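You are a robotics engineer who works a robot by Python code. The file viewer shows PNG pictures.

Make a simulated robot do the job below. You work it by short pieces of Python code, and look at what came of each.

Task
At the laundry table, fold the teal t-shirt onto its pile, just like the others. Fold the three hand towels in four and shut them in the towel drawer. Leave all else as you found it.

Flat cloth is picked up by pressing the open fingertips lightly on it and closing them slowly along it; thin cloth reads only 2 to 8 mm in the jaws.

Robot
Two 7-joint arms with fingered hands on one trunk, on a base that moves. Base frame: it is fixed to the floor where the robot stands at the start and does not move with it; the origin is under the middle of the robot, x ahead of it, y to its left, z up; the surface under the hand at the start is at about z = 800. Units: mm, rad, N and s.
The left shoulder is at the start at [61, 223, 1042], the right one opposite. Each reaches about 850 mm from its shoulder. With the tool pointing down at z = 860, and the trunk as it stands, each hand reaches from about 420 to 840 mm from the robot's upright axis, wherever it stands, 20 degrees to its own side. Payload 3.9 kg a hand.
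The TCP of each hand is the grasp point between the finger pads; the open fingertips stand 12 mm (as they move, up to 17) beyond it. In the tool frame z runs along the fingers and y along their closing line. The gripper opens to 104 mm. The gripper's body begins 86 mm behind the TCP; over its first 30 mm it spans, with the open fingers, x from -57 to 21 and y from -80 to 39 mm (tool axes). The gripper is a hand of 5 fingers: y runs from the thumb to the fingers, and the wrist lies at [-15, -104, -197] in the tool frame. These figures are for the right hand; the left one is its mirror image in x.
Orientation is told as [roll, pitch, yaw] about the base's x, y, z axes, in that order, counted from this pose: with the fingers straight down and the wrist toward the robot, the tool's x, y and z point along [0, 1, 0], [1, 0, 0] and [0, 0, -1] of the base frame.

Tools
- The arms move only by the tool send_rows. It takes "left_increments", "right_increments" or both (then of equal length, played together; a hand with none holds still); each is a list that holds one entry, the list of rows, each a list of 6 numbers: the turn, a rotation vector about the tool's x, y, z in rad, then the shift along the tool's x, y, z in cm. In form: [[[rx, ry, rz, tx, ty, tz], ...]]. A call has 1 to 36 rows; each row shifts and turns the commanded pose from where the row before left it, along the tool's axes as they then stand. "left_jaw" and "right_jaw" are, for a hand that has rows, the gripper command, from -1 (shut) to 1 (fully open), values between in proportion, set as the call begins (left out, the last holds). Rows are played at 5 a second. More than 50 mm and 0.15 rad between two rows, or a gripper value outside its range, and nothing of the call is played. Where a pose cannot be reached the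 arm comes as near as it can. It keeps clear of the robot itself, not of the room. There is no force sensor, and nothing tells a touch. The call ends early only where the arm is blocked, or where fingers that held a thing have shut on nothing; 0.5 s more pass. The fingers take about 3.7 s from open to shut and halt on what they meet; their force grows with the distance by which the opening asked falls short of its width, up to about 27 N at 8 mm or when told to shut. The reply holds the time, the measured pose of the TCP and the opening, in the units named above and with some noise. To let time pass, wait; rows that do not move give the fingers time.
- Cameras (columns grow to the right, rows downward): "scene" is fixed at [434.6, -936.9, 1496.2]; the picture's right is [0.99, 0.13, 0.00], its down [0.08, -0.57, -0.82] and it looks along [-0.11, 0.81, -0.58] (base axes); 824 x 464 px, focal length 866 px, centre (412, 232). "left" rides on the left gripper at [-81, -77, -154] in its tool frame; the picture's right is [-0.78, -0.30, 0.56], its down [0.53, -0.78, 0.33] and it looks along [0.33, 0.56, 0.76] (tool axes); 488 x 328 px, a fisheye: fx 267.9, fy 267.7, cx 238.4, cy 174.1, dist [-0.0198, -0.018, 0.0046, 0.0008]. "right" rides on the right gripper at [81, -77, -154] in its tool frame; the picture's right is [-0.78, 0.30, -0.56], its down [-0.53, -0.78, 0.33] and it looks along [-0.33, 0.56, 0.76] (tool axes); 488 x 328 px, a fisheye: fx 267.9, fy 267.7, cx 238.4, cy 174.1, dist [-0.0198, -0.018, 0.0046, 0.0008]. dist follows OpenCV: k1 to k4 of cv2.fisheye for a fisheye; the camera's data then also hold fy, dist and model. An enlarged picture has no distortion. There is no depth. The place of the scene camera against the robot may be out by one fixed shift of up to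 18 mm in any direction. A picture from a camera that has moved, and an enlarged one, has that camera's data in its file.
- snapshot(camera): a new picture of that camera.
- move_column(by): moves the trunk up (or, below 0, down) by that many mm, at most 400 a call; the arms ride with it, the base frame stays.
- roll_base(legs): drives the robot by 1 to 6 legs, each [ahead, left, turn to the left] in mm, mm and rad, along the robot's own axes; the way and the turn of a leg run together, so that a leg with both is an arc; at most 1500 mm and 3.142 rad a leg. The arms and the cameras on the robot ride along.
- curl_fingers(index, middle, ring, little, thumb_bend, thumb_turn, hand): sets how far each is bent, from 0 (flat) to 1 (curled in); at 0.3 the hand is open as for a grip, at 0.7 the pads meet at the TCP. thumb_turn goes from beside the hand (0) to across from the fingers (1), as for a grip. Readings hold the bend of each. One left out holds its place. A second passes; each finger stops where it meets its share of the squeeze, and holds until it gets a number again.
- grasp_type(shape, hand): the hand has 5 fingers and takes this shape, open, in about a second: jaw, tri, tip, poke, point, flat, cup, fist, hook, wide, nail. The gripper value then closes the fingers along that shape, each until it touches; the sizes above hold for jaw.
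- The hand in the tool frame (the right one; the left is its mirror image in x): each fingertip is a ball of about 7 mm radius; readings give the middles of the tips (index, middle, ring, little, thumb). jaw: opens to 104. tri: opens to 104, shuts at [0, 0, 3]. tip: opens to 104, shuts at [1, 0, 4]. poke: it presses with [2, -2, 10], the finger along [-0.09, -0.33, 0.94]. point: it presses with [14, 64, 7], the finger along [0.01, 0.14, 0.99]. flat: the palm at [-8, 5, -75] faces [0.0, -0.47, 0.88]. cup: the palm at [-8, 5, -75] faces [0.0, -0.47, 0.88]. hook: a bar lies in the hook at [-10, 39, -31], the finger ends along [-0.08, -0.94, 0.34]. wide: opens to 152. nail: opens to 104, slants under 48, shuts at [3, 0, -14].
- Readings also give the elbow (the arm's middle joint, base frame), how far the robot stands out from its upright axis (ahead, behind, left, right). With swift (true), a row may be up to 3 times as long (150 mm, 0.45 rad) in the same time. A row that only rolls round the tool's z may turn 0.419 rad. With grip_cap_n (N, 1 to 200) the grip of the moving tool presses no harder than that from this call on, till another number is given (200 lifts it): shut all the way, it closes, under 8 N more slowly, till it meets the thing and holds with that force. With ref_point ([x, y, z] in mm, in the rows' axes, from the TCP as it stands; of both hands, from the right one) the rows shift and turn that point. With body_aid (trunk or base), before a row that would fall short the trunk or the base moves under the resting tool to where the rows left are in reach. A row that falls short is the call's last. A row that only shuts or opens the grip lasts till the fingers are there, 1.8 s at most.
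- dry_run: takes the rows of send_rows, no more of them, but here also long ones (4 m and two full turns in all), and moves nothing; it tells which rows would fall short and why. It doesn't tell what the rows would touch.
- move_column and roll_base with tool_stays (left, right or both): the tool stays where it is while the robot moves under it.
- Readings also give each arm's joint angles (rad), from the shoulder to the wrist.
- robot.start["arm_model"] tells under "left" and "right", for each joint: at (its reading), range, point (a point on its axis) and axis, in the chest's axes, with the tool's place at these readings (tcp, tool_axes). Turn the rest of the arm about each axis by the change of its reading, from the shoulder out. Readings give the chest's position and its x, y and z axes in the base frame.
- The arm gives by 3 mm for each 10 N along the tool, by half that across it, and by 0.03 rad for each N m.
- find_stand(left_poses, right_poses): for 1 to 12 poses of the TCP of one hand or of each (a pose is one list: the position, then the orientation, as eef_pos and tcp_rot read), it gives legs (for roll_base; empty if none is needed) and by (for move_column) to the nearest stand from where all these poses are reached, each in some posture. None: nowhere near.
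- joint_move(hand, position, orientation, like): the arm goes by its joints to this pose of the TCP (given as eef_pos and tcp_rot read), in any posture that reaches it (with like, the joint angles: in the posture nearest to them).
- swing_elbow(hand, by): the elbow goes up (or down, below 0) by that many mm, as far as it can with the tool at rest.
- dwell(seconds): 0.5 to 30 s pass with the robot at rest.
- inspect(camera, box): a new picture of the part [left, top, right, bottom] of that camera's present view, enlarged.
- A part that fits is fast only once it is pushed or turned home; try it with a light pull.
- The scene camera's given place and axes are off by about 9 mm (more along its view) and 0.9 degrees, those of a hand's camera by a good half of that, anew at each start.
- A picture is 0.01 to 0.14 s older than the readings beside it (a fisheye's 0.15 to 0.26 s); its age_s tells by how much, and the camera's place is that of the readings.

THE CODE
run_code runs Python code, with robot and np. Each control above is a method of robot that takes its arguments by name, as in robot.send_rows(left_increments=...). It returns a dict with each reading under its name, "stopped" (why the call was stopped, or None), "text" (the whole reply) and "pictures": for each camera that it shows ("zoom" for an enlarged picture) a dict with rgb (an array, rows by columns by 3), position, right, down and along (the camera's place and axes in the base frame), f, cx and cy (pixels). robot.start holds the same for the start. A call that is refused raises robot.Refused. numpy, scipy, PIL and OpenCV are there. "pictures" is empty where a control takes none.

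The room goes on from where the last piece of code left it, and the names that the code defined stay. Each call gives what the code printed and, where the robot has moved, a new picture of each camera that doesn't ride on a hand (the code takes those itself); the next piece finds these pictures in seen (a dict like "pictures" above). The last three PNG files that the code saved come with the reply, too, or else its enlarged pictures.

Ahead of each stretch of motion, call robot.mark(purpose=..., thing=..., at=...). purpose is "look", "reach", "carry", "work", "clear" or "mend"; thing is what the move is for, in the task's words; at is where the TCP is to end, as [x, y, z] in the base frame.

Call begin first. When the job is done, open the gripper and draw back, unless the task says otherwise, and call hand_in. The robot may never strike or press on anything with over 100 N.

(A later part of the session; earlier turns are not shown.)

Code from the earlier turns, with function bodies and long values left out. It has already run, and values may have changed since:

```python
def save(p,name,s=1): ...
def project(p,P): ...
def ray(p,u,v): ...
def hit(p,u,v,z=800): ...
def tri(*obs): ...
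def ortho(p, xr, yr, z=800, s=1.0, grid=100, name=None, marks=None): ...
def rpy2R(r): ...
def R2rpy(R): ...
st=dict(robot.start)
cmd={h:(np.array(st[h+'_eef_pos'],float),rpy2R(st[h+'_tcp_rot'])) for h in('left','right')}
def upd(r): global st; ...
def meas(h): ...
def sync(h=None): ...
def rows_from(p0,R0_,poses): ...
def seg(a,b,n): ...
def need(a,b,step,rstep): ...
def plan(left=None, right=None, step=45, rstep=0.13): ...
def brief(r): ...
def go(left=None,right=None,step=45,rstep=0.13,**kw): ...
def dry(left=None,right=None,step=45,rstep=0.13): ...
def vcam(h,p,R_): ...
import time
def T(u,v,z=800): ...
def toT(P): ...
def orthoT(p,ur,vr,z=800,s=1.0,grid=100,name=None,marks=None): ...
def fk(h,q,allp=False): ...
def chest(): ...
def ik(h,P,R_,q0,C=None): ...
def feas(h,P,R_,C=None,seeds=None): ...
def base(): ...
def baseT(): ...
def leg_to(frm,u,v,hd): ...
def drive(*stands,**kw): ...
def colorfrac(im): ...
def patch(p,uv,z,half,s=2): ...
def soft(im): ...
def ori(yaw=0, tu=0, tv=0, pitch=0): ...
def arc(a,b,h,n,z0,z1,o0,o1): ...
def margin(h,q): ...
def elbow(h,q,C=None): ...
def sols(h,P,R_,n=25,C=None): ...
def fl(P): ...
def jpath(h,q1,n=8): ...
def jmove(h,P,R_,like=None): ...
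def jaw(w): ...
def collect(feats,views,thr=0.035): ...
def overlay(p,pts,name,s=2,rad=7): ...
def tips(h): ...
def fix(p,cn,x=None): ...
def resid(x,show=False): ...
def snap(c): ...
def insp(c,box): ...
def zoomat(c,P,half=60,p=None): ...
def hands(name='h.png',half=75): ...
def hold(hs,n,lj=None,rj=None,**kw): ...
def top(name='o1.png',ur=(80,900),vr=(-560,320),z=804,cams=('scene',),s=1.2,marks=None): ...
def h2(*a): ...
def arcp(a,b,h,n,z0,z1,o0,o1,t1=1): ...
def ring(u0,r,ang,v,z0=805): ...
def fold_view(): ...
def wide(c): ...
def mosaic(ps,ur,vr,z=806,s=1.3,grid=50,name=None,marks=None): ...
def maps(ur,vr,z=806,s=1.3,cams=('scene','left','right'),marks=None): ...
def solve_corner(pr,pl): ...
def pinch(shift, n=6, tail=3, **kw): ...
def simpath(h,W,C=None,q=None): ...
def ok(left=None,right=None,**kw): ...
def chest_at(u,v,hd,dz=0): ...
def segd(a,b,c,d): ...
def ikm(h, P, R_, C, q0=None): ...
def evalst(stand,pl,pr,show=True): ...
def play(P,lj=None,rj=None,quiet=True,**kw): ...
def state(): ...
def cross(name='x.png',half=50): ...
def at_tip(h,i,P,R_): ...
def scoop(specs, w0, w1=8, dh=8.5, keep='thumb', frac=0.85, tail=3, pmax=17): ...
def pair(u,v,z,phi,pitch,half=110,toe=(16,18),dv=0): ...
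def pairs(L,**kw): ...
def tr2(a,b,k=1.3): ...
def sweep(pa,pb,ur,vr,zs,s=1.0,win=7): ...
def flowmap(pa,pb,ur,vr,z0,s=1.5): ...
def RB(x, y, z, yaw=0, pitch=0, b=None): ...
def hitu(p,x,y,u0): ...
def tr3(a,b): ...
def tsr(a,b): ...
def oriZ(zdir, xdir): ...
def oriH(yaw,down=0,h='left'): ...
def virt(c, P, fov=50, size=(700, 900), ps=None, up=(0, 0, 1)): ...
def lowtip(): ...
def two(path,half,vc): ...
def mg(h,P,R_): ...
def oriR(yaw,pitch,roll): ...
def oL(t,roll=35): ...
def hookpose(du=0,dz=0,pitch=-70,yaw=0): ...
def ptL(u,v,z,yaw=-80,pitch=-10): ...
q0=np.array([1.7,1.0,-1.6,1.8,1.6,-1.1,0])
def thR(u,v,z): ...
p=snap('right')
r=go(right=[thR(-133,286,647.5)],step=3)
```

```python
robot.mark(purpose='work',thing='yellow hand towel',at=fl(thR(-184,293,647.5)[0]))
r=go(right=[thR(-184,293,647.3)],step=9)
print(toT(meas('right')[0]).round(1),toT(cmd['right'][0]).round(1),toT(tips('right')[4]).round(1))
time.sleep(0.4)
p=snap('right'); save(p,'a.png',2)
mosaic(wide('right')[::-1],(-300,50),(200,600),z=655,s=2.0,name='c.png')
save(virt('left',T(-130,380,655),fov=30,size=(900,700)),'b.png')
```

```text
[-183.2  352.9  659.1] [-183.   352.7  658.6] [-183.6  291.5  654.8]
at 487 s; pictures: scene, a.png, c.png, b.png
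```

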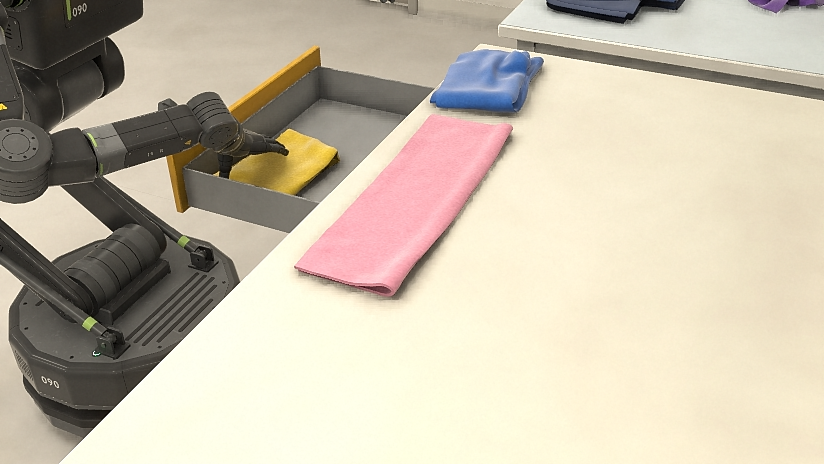

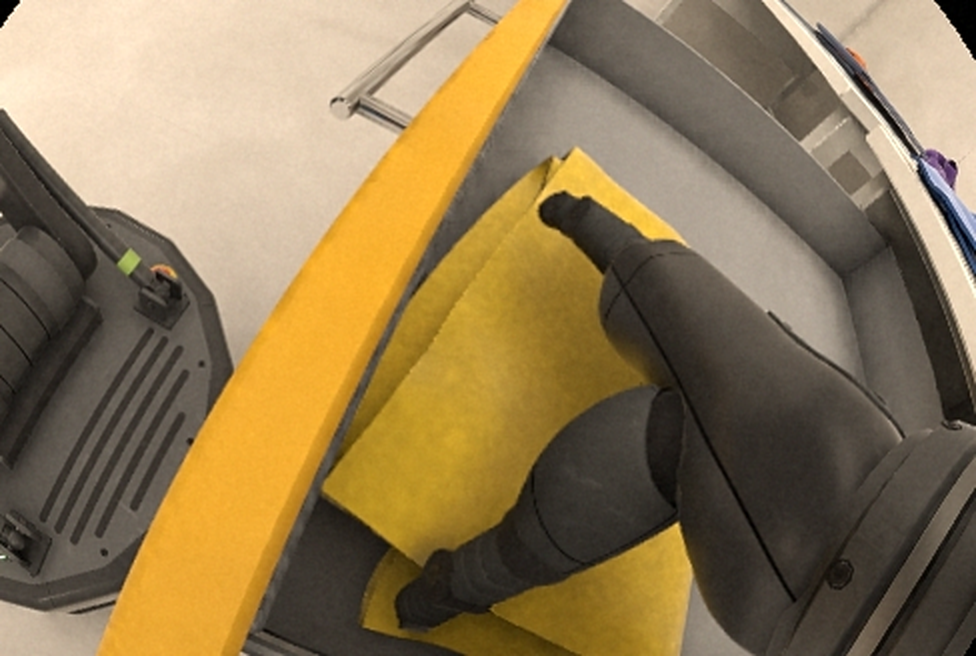

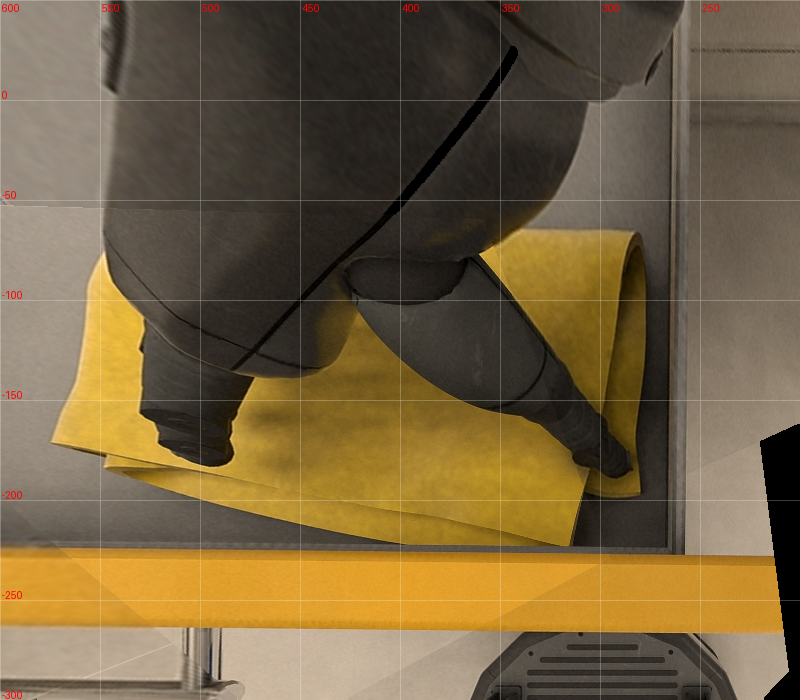

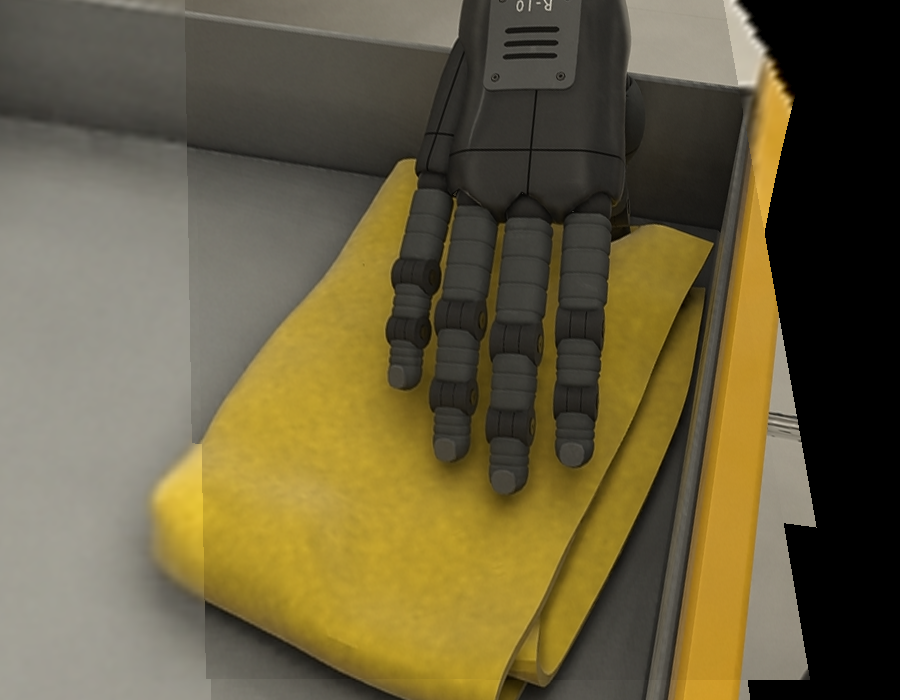

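```python
print([toT(t).round().tolist() for t in tips('right')])
robot.mark(purpose='work',thing='yellow hand towel',at=fl(thR(-200,300,647.3)[0]))
r=go(right=[thR(-200,300,647.0)],step=7)
robot.mark(purpose='clear',thing='yellow hand towel',at=fl(thR(-170,296,780)[0]))
r=go(right=[thR(-199,293,662),thR(-192,290,700),thR(-165,296,790)],step=[9,22,35])
time.sleep(0.4)
p=snap('right'); save(p,'a.png',2)
mosaic(wide('right')[::-1],(-300,50),(200,650),z=660,s=2.0,name='c.png')
save(virt('left',T(-130,400,655),fov=32,size=(900,700)),'b.png')
```

```text
[[-190.0, 449.0, 690.0], [-169.0, 458.0, 682.0], [-146.0, 448.0, 681.0], [-123.0, 428.0, 690.0], [-184.0, 292.0, 655.0]]
at 491 s; pictures: scene, a.png, c.png, b.png
```

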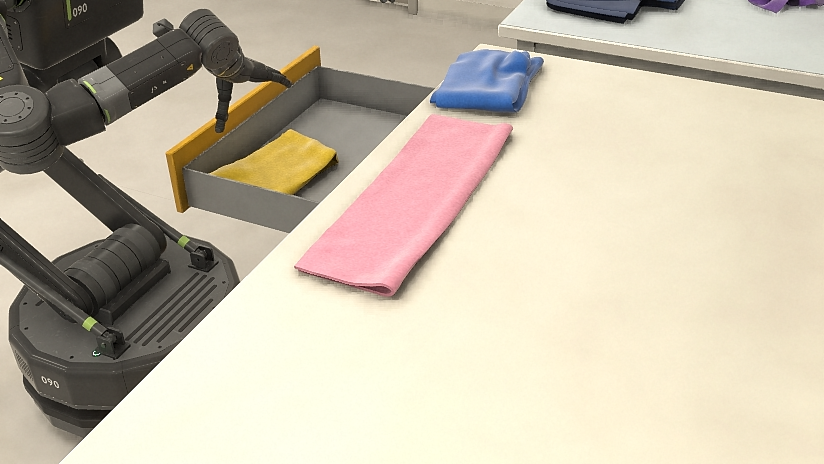

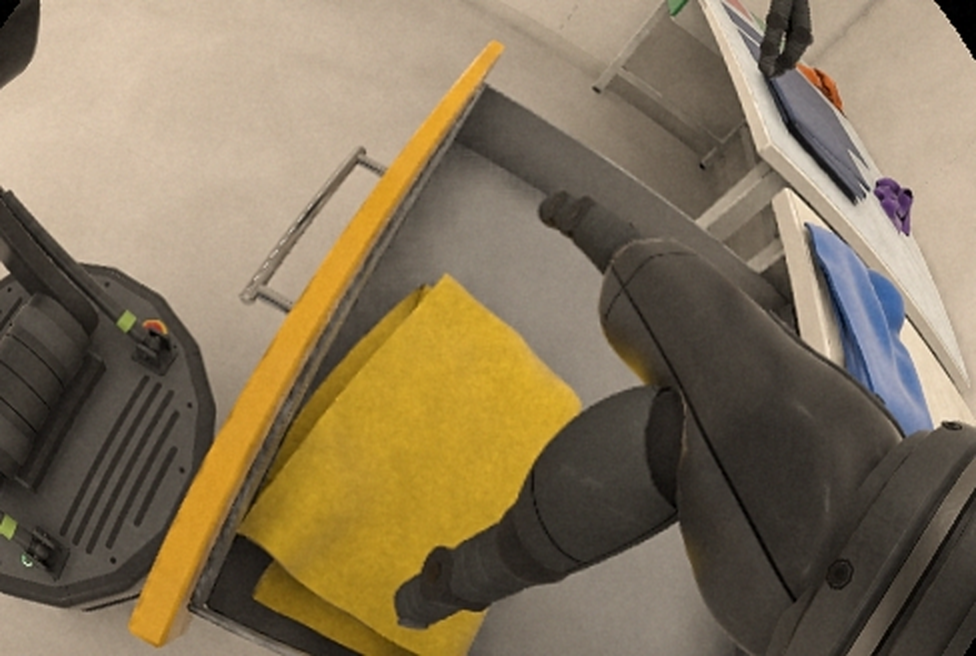

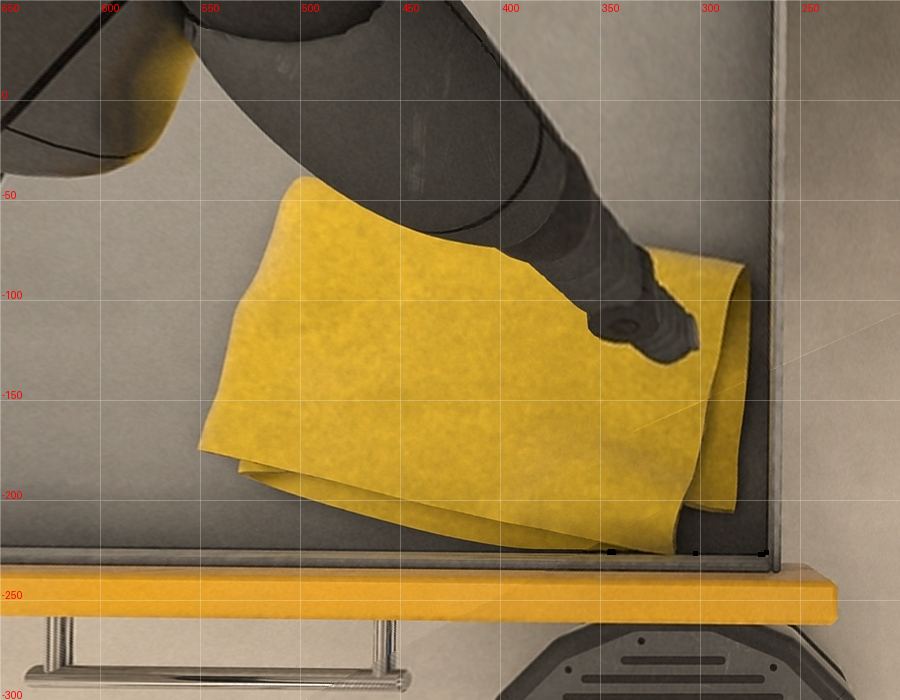

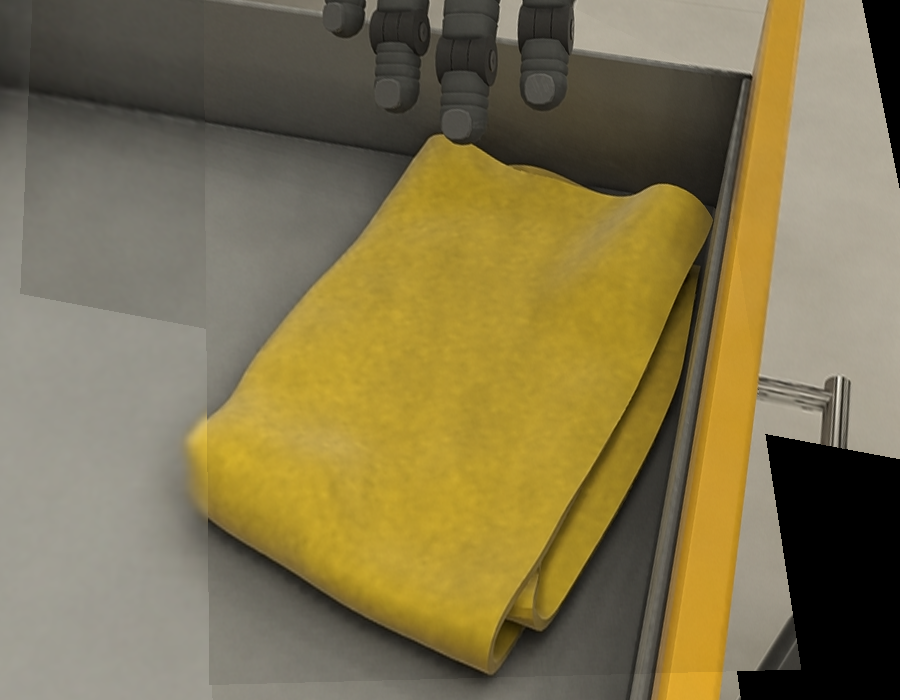

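```python
q0r=np.array([1.39,0.47,-1.27,1.82,1.48,-1.16,-0.32])
Wp=[(T(200,228,900),ori(90)),(T(236,228,815),ori(90)),(T(236,228,1075),ori(90)),(T(20,305,1060),ori(90)),(T(20,305,900),ori(90)),(T(30,390,850),ori(85,pitch=10)),(T(42,490,760),ori(85,pitch=18)),(T(48,545,684),ori(85,pitch=22))]
for stand in [(-410,260,0),(-410,310,0),(-400,340,0)]:
    print(stand); simpath('right',Wp,C=chest_at(*stand),q=q0r)
for P in [RB(400,450,950,-45),RB(380,430,960,-60)]:
    simpath('left',[P],q=q0)
print({k:np.round(v,2).tolist() for k,v in zip(range(7),[j['range'] for j in robot.start['arm_model']['right']['joints']])} if 'joints' in robot.start['arm_model']['right'] else robot.start['arm_model']['right'].keys())
```

```text
(-410, 260, 0)
right [200. 228. 900.] err 0.0 0.0 q [ 1.63  0.27 -1.09  0.98  1.73 -1.47 -0.89] elbow [ -31.  -33. 1015.] wrist [ 215.  124. 1097.]
right [236. 228. 815.] err 0.0 0.0 q [ 1.56  0.15 -1.12  0.67  1.7  -1.39 -1.14] elbow [-28.   7. 989.] wrist [ 251.  124. 1012.]
right [ 236.  228. 1075.] err 8.4 0.045 q [ 2.07 -0.09 -0.72  0.13  1.43 -1.75 -1.18] elbow [ -47.   80. 1160.] wrist [ 234.  120. 1268.]
right [  20.  305. 1060.] err 0.0 0.0 q [ 1.67  0.14 -0.71  1.59  1.6  -1.78 -0.13] elbow [ -24.    6. 1032.] wrist [  35.  201. 1257.]
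right [ 20. 305. 900.] err 0.0 0.0 q [ 1.32  0.26 -0.86  1.81  1.4  -1.58 -0.23] elbow [-53. -31. 922.] wrist [  35.  201. 1097.]
right [ 30. 390. 850.] err 0.0 0.0 q [ 1.38 -0.01 -1.06  1.54  1.21 -1.57 -0.13] elbow [-41.  57. 935.] wrist [  39.  320. 1062.]
right [ 42. 490. 760.] err 0.0 0.0 q [ 1.39 -0.38 -1.24  0.93  1.11 -1.4  -0.27] elbow [-69. 175. 945.] wrist [ 54. 450. 980.]
right [ 48. 545. 684.] err 31.0 0.162 q [ 1.41 -0.38 -1.57  0.87  1.29 -1.05 -0.22] elbow [-71. 178. 943.] wrist [ 36. 459. 904.]
(-410, 310, 0)
right [200. 228. 900.] err 0.0 0.0 q [ 1.62  0.37 -1.07  1.02  1.76 -1.51 -0.94] elbow [ -40.  -16. 1012.] wrist [ 215.  124. 1097.]
right [236. 228. 815.] err 0.0 0.0 q [ 1.54  0.25 -1.1   0.73  1.72 -1.43 -1.18] elbow [-34.  22. 986.] wrist [ 251.  124. 1012.]
right [ 236.  228. 1075.] err 6.3 0.033 q [ 2.07 -0.01 -0.78  0.13  1.48 -1.8  -1.24] elbow [ -44.  105. 1161.] wrist [ 238.  122. 1270.]
right [  20.  305. 1060.] err 0.0 0.0 q [ 1.69  0.3  -0.74  1.66  1.72 -1.75 -0.16] elbow [ -33.    3. 1038.] wrist [  35.  201. 1257.]
right [ 20. 305. 900.] err 0.0 0.0 q [ 1.34  0.42 -0.86  1.88  1.52 -1.54 -0.27] elbow [-66. -33. 933.] wrist [  35.  201. 1097.]
right [ 30. 390. 850.] err 0.0 0.0 q [ 1.4   0.15 -1.08  1.67  1.29 -1.55 -0.12] elbow [-40.  55. 939.] wrist [  39.  320. 1062.]
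right [ 42. 490. 760.] err 0.0 0.0 q [ 1.38 -0.2  -1.26  1.18  1.15 -1.43 -0.21] elbow [-52. 170. 933.] wrist [ 54. 450. 980.]
right [ 48. 545. 684.] err 9.1 0.049 q [ 1.42 -0.38 -1.57  0.82  1.33 -1.15 -0.28] elbow [-69. 228. 947.] wrist [ 53. 503. 906.]
(-400, 340, 0)
right [200. 228. 900.] err 0.0 0.0 q [ 1.6   0.46 -1.06  1.1   1.78 -1.52 -0.94] elbow [ -41.  -12. 1007.] wrist [ 215.  124. 1097.]
right [236. 228. 815.] err 0.0 0.0 q [ 1.52  0.35 -1.1   0.84  1.74 -1.44 -1.16] elbow [-33.  22. 980.] wrist [ 251.  124. 1012.]
right [ 236.  228. 1075.] err 1.4 0.008 q [ 2.08  0.04 -0.86  0.13  1.56 -1.85 -1.26] elbow [ -34.  120. 1161.] wrist [ 248.  123. 1272.]
right [  20.  305. 1060.] err 0.0 0.0 q [ 1.72  0.43 -0.8   1.73  1.83 -1.69 -0.18] elbow [ -37.   -7. 1048.] wrist [  35.  201. 1257.]
right [ 20. 305. 900.] err 0.0 0.0 q [ 1.38  0.56 -0.92  1.95  1.61 -1.47 -0.29] elbow [-69. -43. 950.] wrist [  35.  201. 1097.]
right [ 30. 390. 850.] err 0.0 0.0 q [ 1.43  0.27 -1.13  1.77  1.37 -1.5  -0.09] elbow [-33.  48. 951.] wrist [  39.  320. 1062.]
right [ 42. 490. 760.] err 0.0 0.0 q [ 1.4  -0.08 -1.32  1.34  1.21 -1.41 -0.14] elbow [-33. 163. 936.] wrist [ 54. 450. 980.]
right [ 48. 545. 684.] err 0.0 0.0 q [ 1.33 -0.34 -1.41  0.9   1.15 -1.3  -0.28] elbow [-62. 244. 923.] wrist [ 61. 521. 906.]
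left [-163.  819.  950.] err 0.0 0.0 q [ 1.92  1.65 -1.4   1.78  2.01 -1.39 -0.62] elbow [-511.  925. 1045.] wrist [-226.  904. 1147.]
left [-184.  800.  960.] err 0.0 0.0 q [ 1.94  1.62 -1.38  1.78  2.12 -1.5  -0.81] elbow [-503.  925. 1046.] wrist [-222.  898. 1157.]
dict_keys(['at', 'range', 'point', 'axis', 'slides', 'tcp', 'tool_axes'])
at 491 s; pictures: none, as the robot has not moved
```

```python
robot.mark(purpose='reach',thing='blue hand towel',at=fl(RB(400,400,950,-45)[0]))
r=jmove('left',*RB(400,400,950,-45),like=[1.9,1.5,-1.4,1.8,2.0,-1.35,-0.6])
state()
```

```text
left at [-163.3  769.   949.8] [1.761, 1.628, -1.236, 1.927, 1.977, -1.316, -0.461] stopped None
left [-163.3, 769.0, 949.8] cmd [-163.3, 769.0, 949.8] w 99.6 gap i/m 117.9 120.4 elbow [-505.0, 923.0, 1050.0] q [1.76, 1.63, -1.24, 1.93, 1.98, -1.32, -0.46]
right [-163.2, 355.3, 801.2] cmd [-163.2, 355.3, 801.2] w 143.6 gap i/m 159.3 168.1 elbow [-250.0, -27.0, 935.0] q [1.32, 0.62, -1.21, 1.88, 1.68, -1.18, -0.38]
at 496 s; pictures: scene
```

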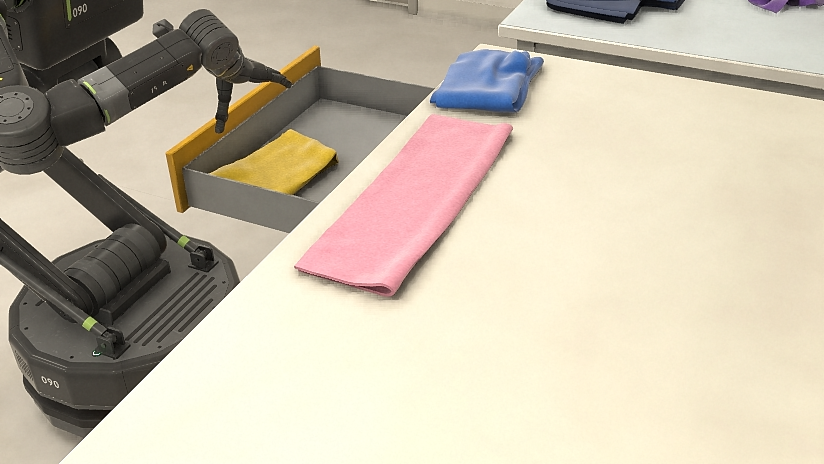

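```python
robot.mark(purpose='reach',thing='pink hand towel',at=fl(T(236,228,815)))
upd(robot.grasp_type(shape='tri',hand='right'))
r=drive((-418,350,0))
print(st['right_fingertips'])
W=[(T(50,310,880),ori(90,tu=-5)),(T(170,250,915),ori(90)),(T(228,228,890),ori(90))]
if ok(None,W):
    r=go(right=W,rj=jaw(64))
state(); print(st['right_fingertips'])
time.sleep(0.4)
p=snap('right'); save(p,'a.png',2)
mosaic(wide('right')[::-1],(80,400),(-50,520),z=809,s=2.0,name='c.png')
```

```text
legs [[146.77 -20.37   0.  ]] -> baseT [-4.172e+02  3.558e+02  3.000e-01] stopped None
[[8.6, 59.0, 2.6], [-8.6, 58.7, 3.9], [-24.8, -7.1, -55.1], [-36.8, -9.3, -61.8], [-0.8, -59.6, 1.4]]
left [-18.5, 750.0, 950.0] cmd [-18.4, 750.3, 949.7] w 99.6 gap i/m 117.9 120.4 elbow [-361.0, 903.0, 1050.0] q [1.76, 1.63, -1.23, 1.93, 1.98, -1.32, -0.46]
right [228.3, 227.9, 890.6] cmd [228.0, 228.0, 890.0] w 63.1 gap i/m 80.2 78.7 elbow [-43.0, 39.0, 1025.0] q [1.66, 0.33, -1.09, 0.74, 1.77, -1.56, -1.15]
[[8.9, 39.7, 3.7], [-9.4, 38.1, 4.1], [-24.8, -7.1, -55.1], [-36.8, -9.3, -61.8], [-0.1, -40.0, 3.0]]
at 501 s; pictures: scene, a.png, c.png
```

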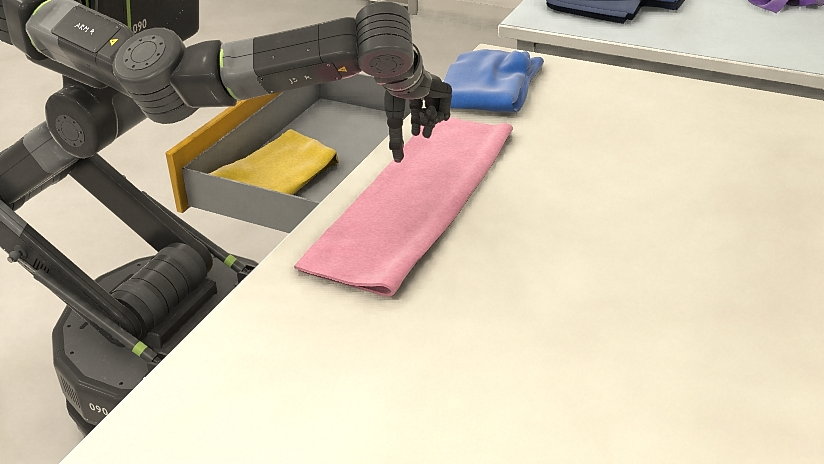

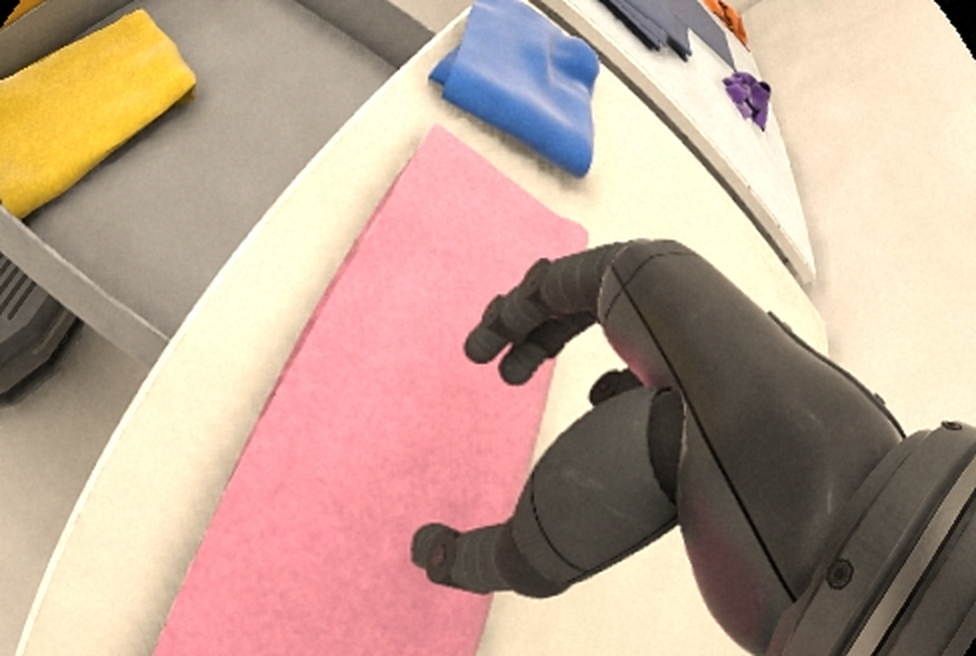

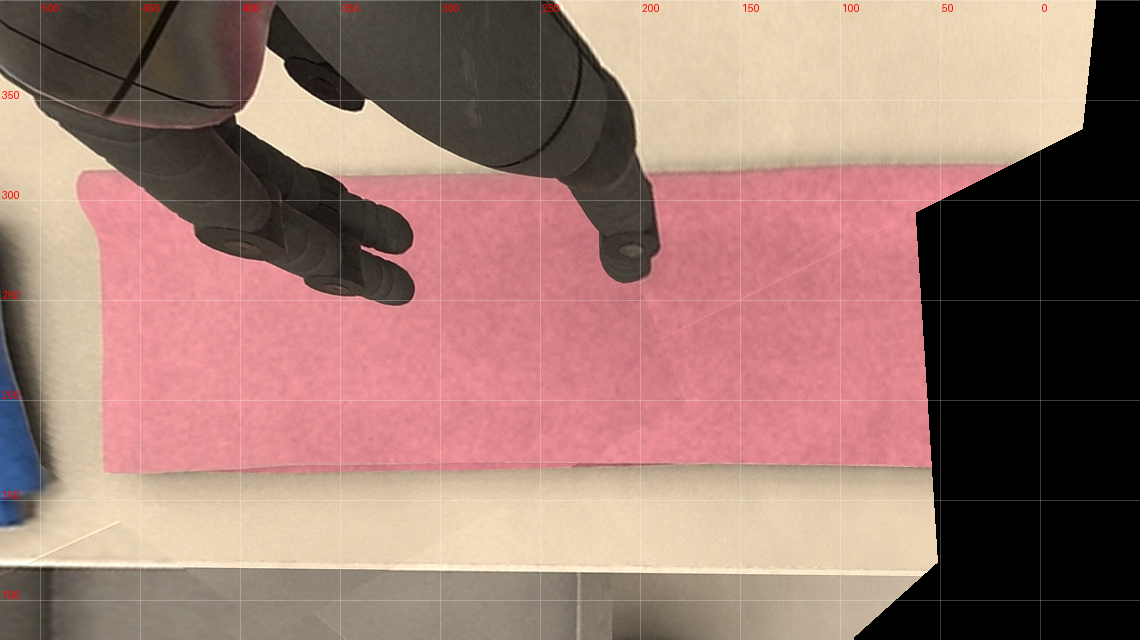

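```python
ps=snap('scene')
z1=insp('scene',[280,230,440,320]); z2=insp('scene',[390,90,550,180])
mosaic([z1,z2,ps],(100,360),(-60,520),z=808,s=2.0,name='a.png')
mosaic(wide('left')[::-1],(-300,400),(-60,820),z=808,s=1.2,name='b.png')
```

```text
at 501 s; pictures: a.png, b.png
```

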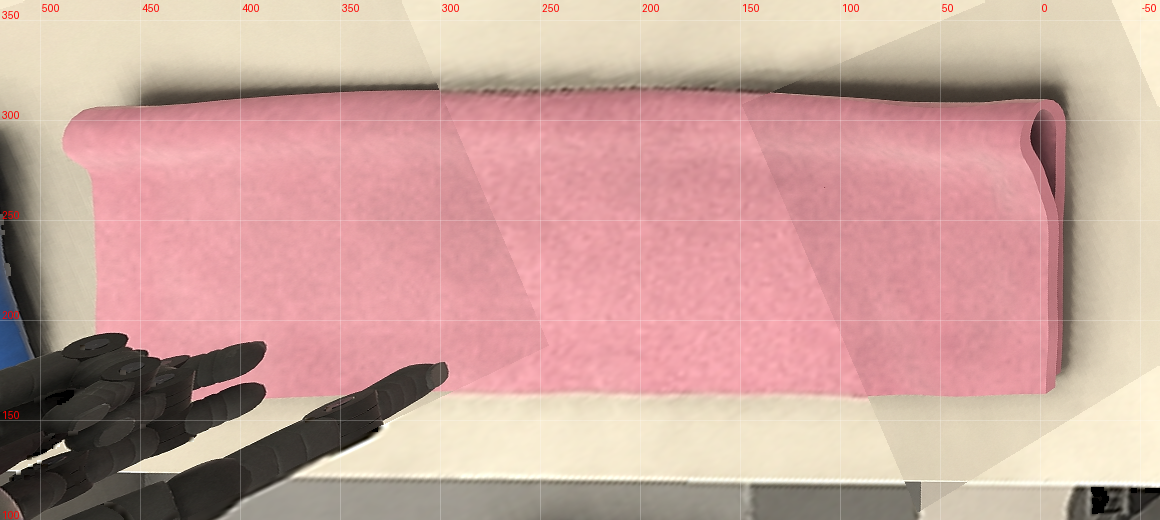

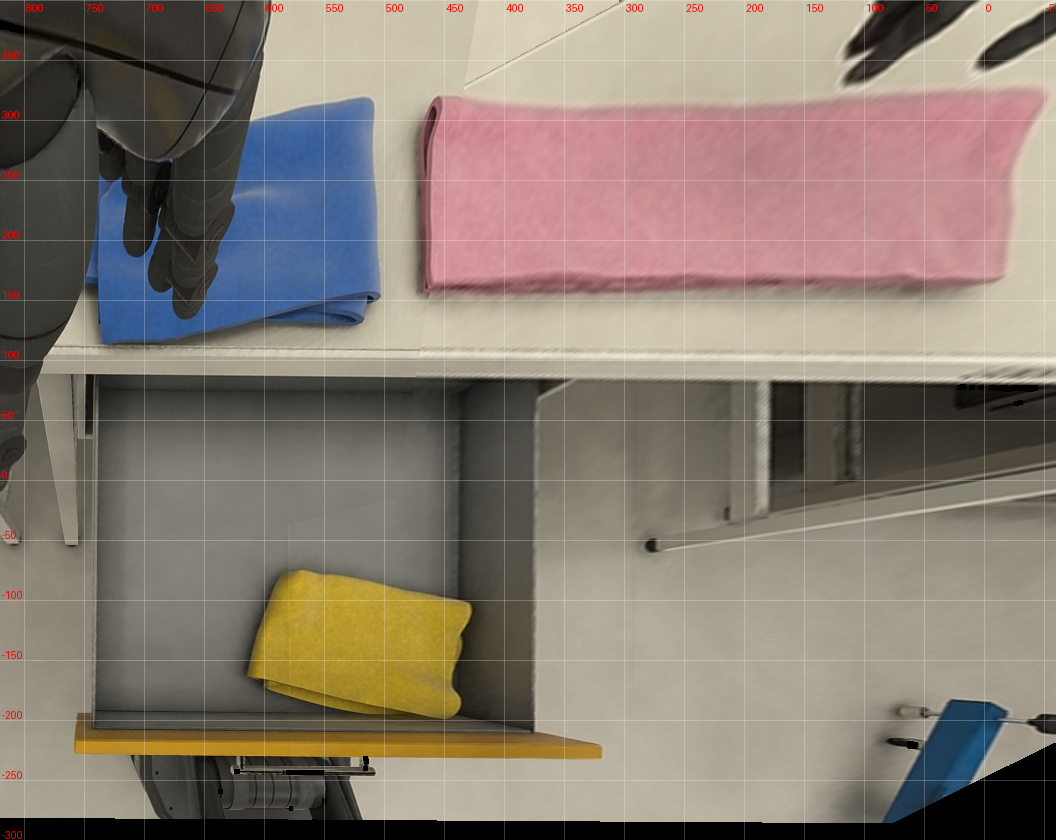

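```python
robot.mark(purpose='reach',thing='pink hand towel',at=fl(T(239,230,815)))
W=[(T(239,230,840),ori(90)),(T(239,230,822),ori(90)),(T(239,230,815),ori(90))]
assert ok(None,W,step=[30,18,7])
r=go(right=W,step=[30,18,7]); state()
robot.mark(purpose='work',thing='pink hand towel',at=fl(T(239,230,815)))
r=pinch({'right':0},n=8,tail=2); state(); print(st['right_fingertips'])
time.sleep(0.4)
save(zoomat('right',meas('right')[0],85),'a.png',1.5)
save(zoomat('scene',meas('right')[0],55),'b.png')
```

```text
left [-18.6, 750.4, 949.1] cmd [-18.4, 750.3, 949.7] w 99.6 gap i/m 117.9 120.4 elbow [-361.0, 903.0, 1050.0] q [1.76, 1.63, -1.24, 1.93, 1.98, -1.31, -0.46]
right [239.6, 230.4, 816.7] cmd [239.0, 230.0, 815.0] w 63.1 gap i/m 80.2 78.7 elbow [-42.0, 55.0, 996.0] q [1.57, 0.28, -1.13, 0.63, 1.78, -1.46, -1.28]
left [-18.2, 750.3, 949.6] cmd [-18.4, 750.3, 949.7] w 99.6 gap i/m 117.9 120.4 elbow [-361.0, 903.0, 1050.0] q [1.76, 1.63, -1.24, 1.93, 1.98, -1.31, -0.46]
right [239.7, 230.6, 817.5] cmd [239.0, 230.0, 815.0] w 0.0 gap i/m 21.3 21.7 elbow [-42.0, 54.0, 997.0] q [1.58, 0.28, -1.13, 0.63, 1.78, -1.46, -1.28]
[[10.9, 0.8, 2.5], [-7.5, 2.8, 4.4], [-25.4, -4.5, -66.5], [-37.1, -6.1, -71.4], [0.1, -17.5, 3.9]]
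at 507 s; pictures: scene, a.png, b.png
```

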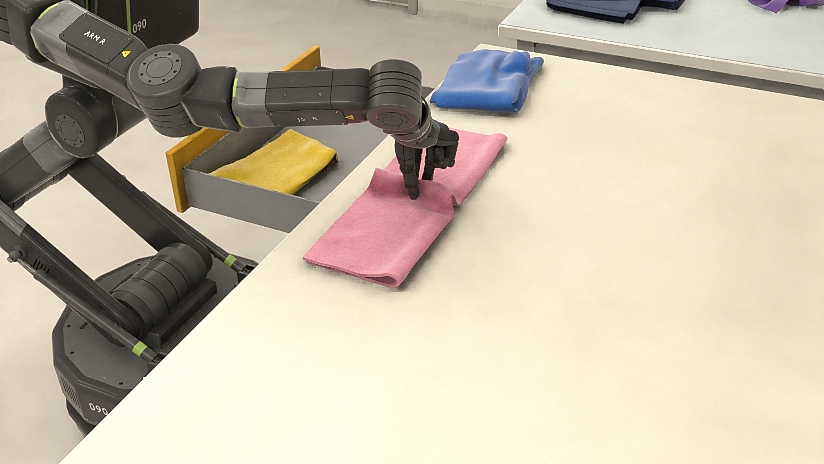

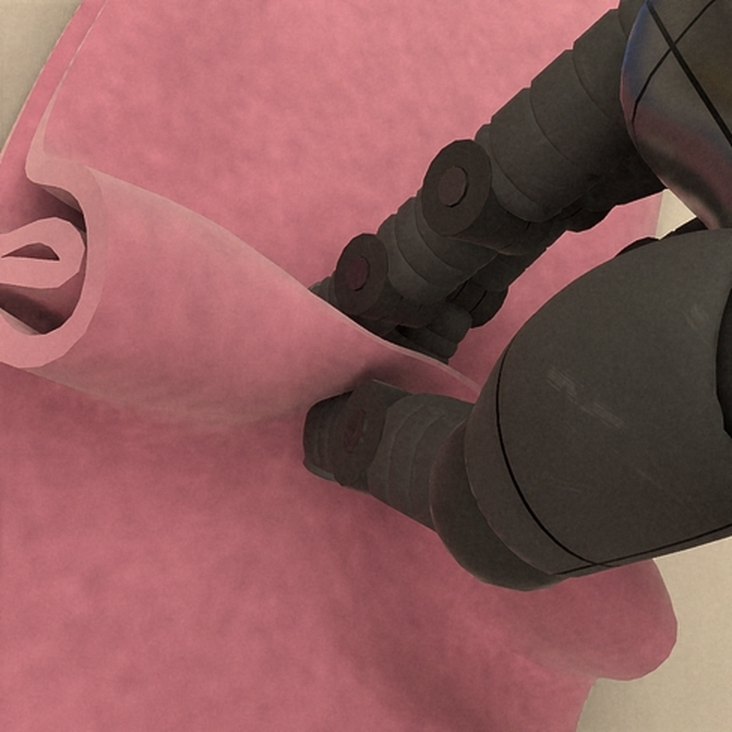

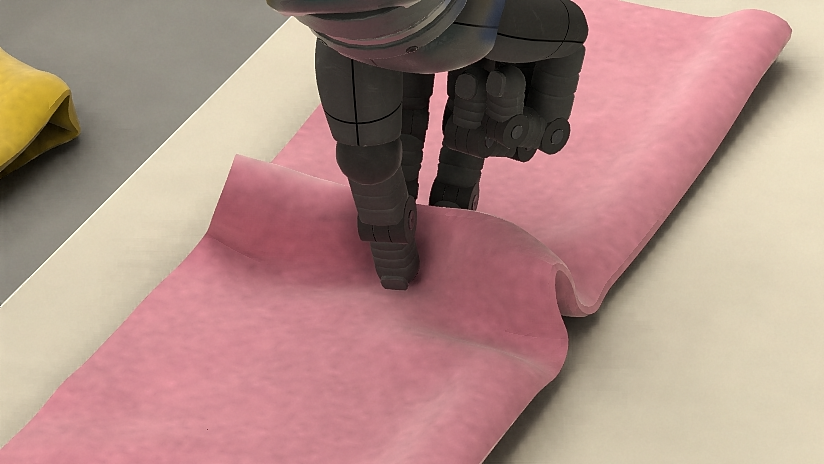

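```python
robot.mark(purpose='work',thing='pink hand towel',at=fl(T(200,230,1070)))
W=[(T(239,230,845),ori(90)),(T(236,230,930),ori(90)),(T(222,230,1010),ori(90)),(T(195,232,1072),ori(90))]
assert ok(None,W,step=[10,22,26,22])
r=go(right=W,step=[10,22,26,22]); state()
time.sleep(0.8)
save(virt('scene',T(195,232,940),fov=17,size=(700,800)),'a.png')
save(virt('left',T(195,232,940),fov=36,size=(700,800)),'b.png')
save(snap('right'),'c.png',2)
```

```text
left [-18.2, 750.3, 949.6] cmd [-18.4, 750.3, 949.7] w 99.6 gap i/m 117.9 120.4 elbow [-361.0, 903.0, 1050.0] q [1.76, 1.63, -1.24, 1.93, 1.98, -1.31, -0.46]
right [195.6, 231.5, 1072.0] cmd [195.0, 232.0, 1072.0] w 0.0 gap i/m 21.3 21.7 elbow [-48.0, 57.0, 1125.0] q [1.97, 0.27, -1.03, 0.64, 1.82, -1.8, -1.0]
at 512 s; pictures: scene, a.png, b.png, c.png
```

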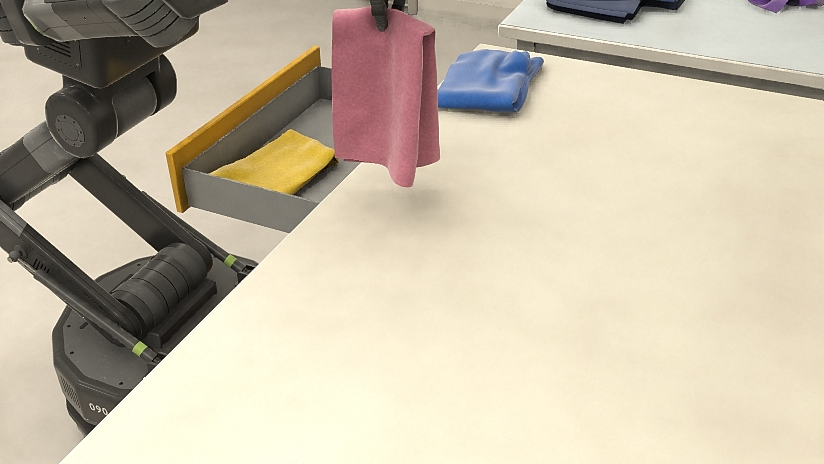

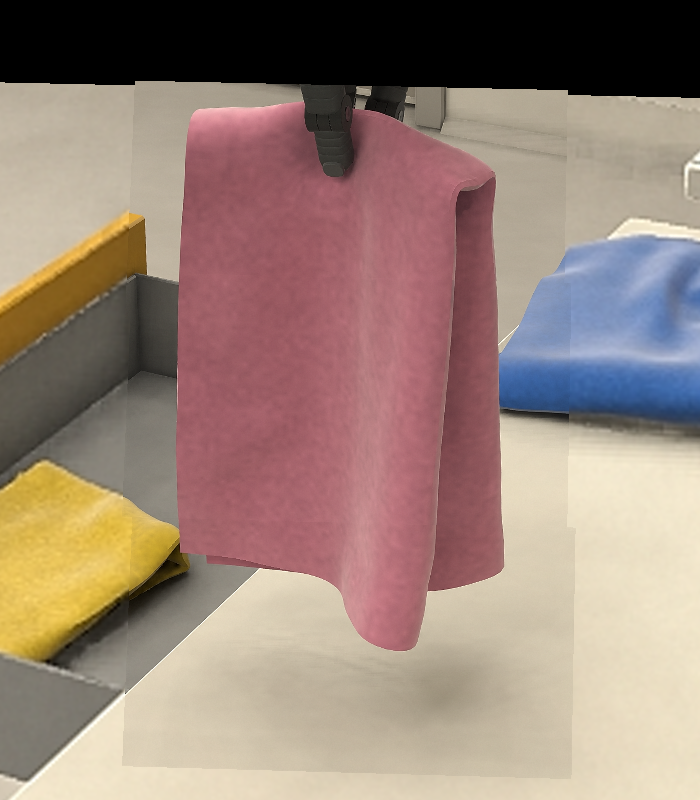

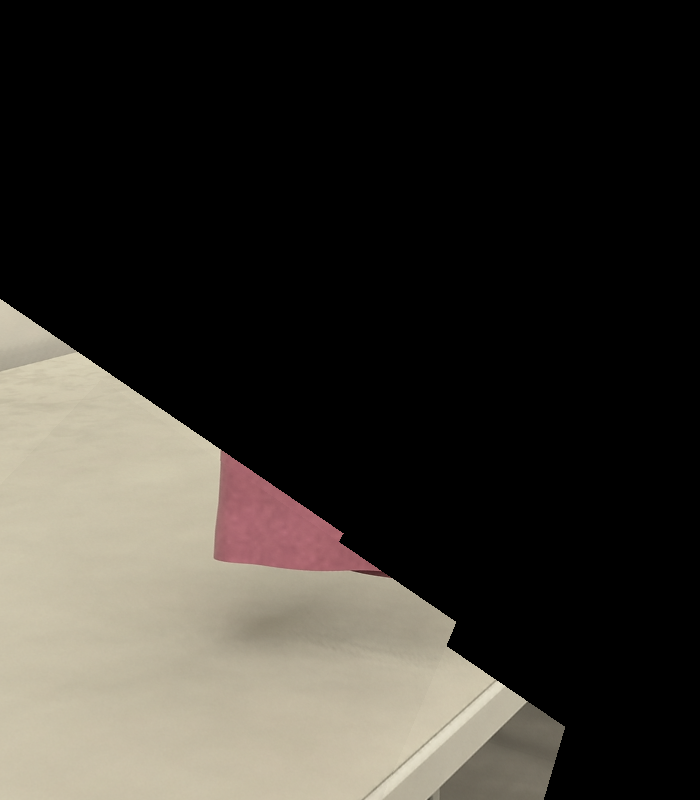

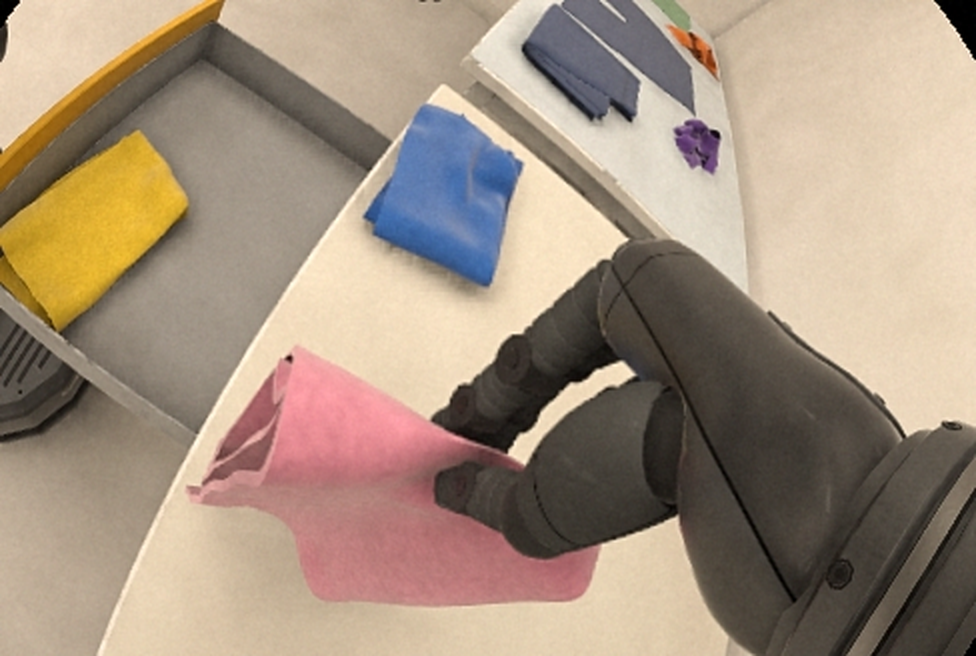

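```python
robot.mark(purpose='carry',thing='pink hand towel',at=fl(T(48,545,686)))
W=[(T(170,246,1070),ori(90)),(T(70,305,1055),ori(90)),(T(28,332,1030),ori(90)),(T(18,338,985),ori(90))]
assert ok(None,W,step=[15,26,18,16])
r=go(right=W,step=[15,26,18,16]); state()
time.sleep(1.5)
pS=virt('scene',T(18,338,880),fov=16,size=(700,800)); save(pS,'a.png')
pL=virt('left',T(18,338,860),fov=40,size=(700,800)); save(pL,'b.png')
pR=snap('right'); save(pR,'c.png',2)
```

```text
left [-18.1, 750.2, 949.5] cmd [-18.4, 750.3, 949.7] w 99.6 gap i/m 117.9 120.4 elbow [-361.0, 903.0, 1050.0] q [1.76, 1.63, -1.24, 1.93, 1.98, -1.31, -0.46]
right [18.4, 337.6, 984.8] cmd [18.0, 338.0, 985.0] w 0.0 gap i/m 21.3 21.7 elbow [-65.0, -19.0, 1044.0] q [1.72, 0.52, -1.08, 1.78, 1.83, -1.42, -0.26]
at 518 s; pictures: scene, a.png, b.png, c.png
```

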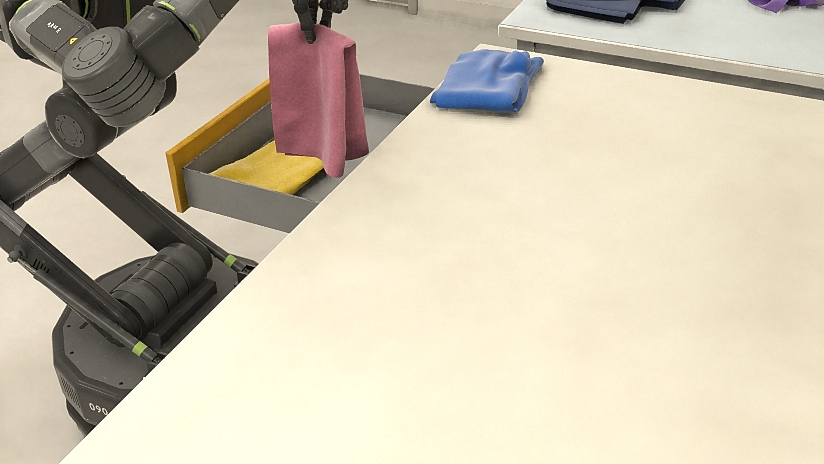

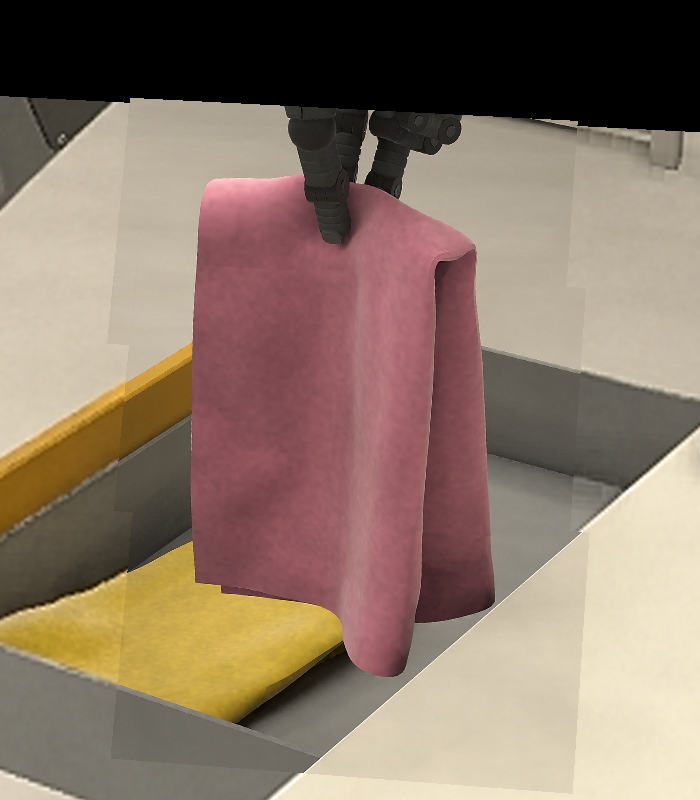

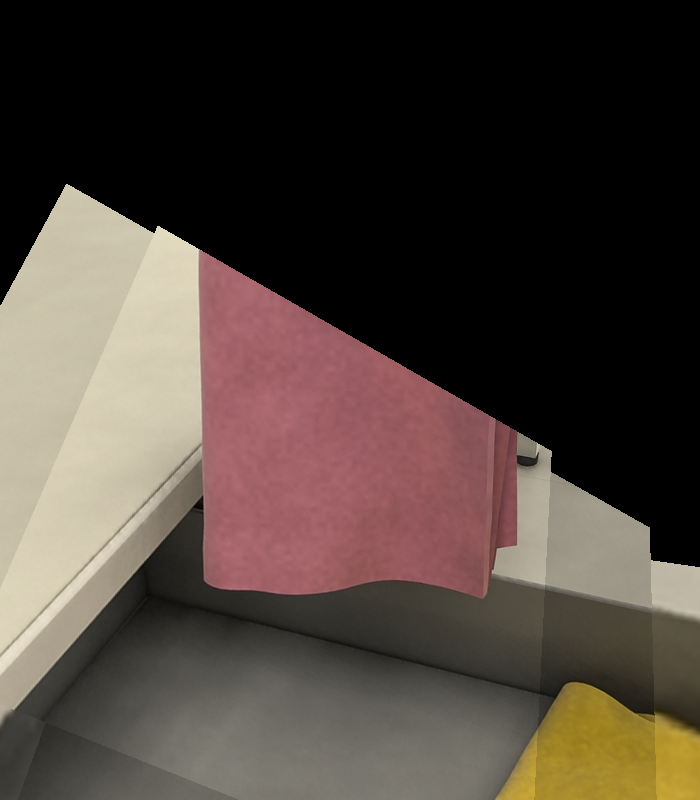

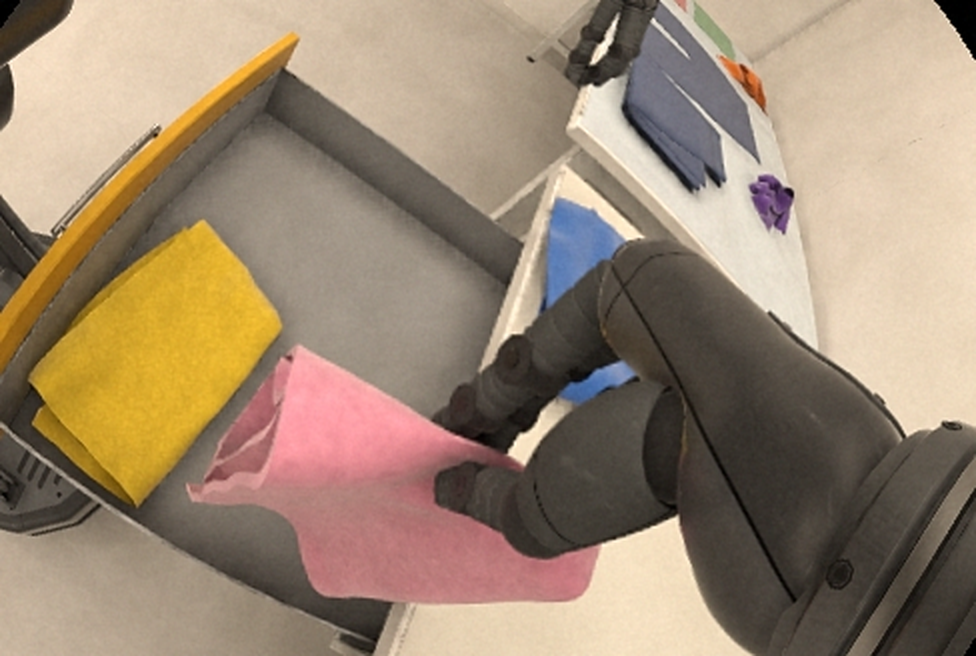

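```python
def t3(*o): X,e=tri(*o); print(toT(X).round(),e)
t3((pS,195,582),(pL,516,545),(pR,188/2,490/2))   # trailing outer corner
t3((pS,220,591),(pL,490,590))
t3((pS,494,603),(pL,205,580))   # leading tube end
t3((pS,385,676),(pR,318/2,597/2))  # trailing tube end
t3((pS,338,608),(pR,285/2,515/2))
for x,y in [(205,580),(290,594),(385,580),(485,597)]: print(toT(hit(pL,x,y,765)).round())
```

```text
[-55. 301. 772.] [0.6, 2.2, 1.6]
[-51. 321. 757.] [1.2, 1.2]
[ 83. 372. 765.] [1.7, 1.7]
[ 66. 281. 761.] [6.0, 6.0]
[ 17. 323. 766.] [2.7, 2.7]
[ 81. 372. 765.]
[ 38. 368. 765.]
[ -2. 342. 765.]
[-51. 338. 765.]
at 518 s; pictures: none, as the robot has not moved
```

```python
robot.mark(purpose='carry',thing='pink hand towel',at=fl(T(42,532,686)))
pts=[(18,333,938,0,0),(19,314,897,0,0),(20,308,882,2,0),(21,322,871,5,0),(23,350,857,8,1),(26,382,837,12,2),(31,432,795,17,3),(36,482,745,21,5),(40,515,705,24,6),(42,532,686,25,6)]
W=[(T(u,v,z),ori(90-4*min(1,p/17),tu=t,pitch=p)) for u,v,z,p,t in pts]
stp=[24,23,17,18,32,20,23,24,18,13]
simpath('right',W[-4:])
if ok(None,W,step=stp):
    r=go(right=W,step=stp); state()
    time.sleep(0.6)
    save(virt('left',T(20,430,670),fov=45,size=(900,700)),'b.png')
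    save(snap('right'),'c.png',2)
```

```text
right [ 31. 432. 795.] err 0.0 0.0 q [ 1.57  0.17 -1.44  1.6   1.38 -1.31 -0.1 ] elbow [-37.  95. 989.] wrist [  31.  389. 1015.]
right [ 36. 482. 745.] err 0.0 0.0 q [ 1.53 -0.02 -1.54  1.38  1.29 -1.27 -0.1 ] elbow [-39. 159. 973.] wrist [ 30. 454. 967.]
right [ 40. 515. 705.] err 0.0 0.0 q [ 1.48 -0.18 -1.6   1.17  1.25 -1.24 -0.14] elbow [-51. 209. 958.] wrist [ 30. 499. 928.]
right [ 42. 532. 686.] err 0.0 0.0 q [ 1.45 -0.26 -1.61  1.03  1.24 -1.22 -0.18] elbow [-62. 235. 951.] wrist [ 33. 520. 909.]
left [-18.0, 750.4, 949.5] cmd [-18.4, 750.3, 949.7] w 99.6 gap i/m 117.9 120.4 elbow [-360.0, 902.0, 1050.0] q [1.76, 1.63, -1.23, 1.93, 1.97, -1.32, -0.45]
right [41.6, 532.0, 686.3] cmd [42.0, 532.0, 686.0] w 0.0 gap i/m 19.6 19.6 elbow [-62.0, 230.0, 946.0] q [1.43, -0.25, -1.58, 1.04, 1.21, -1.24, -0.18]
at 523 s; pictures: scene, b.png, c.png
```

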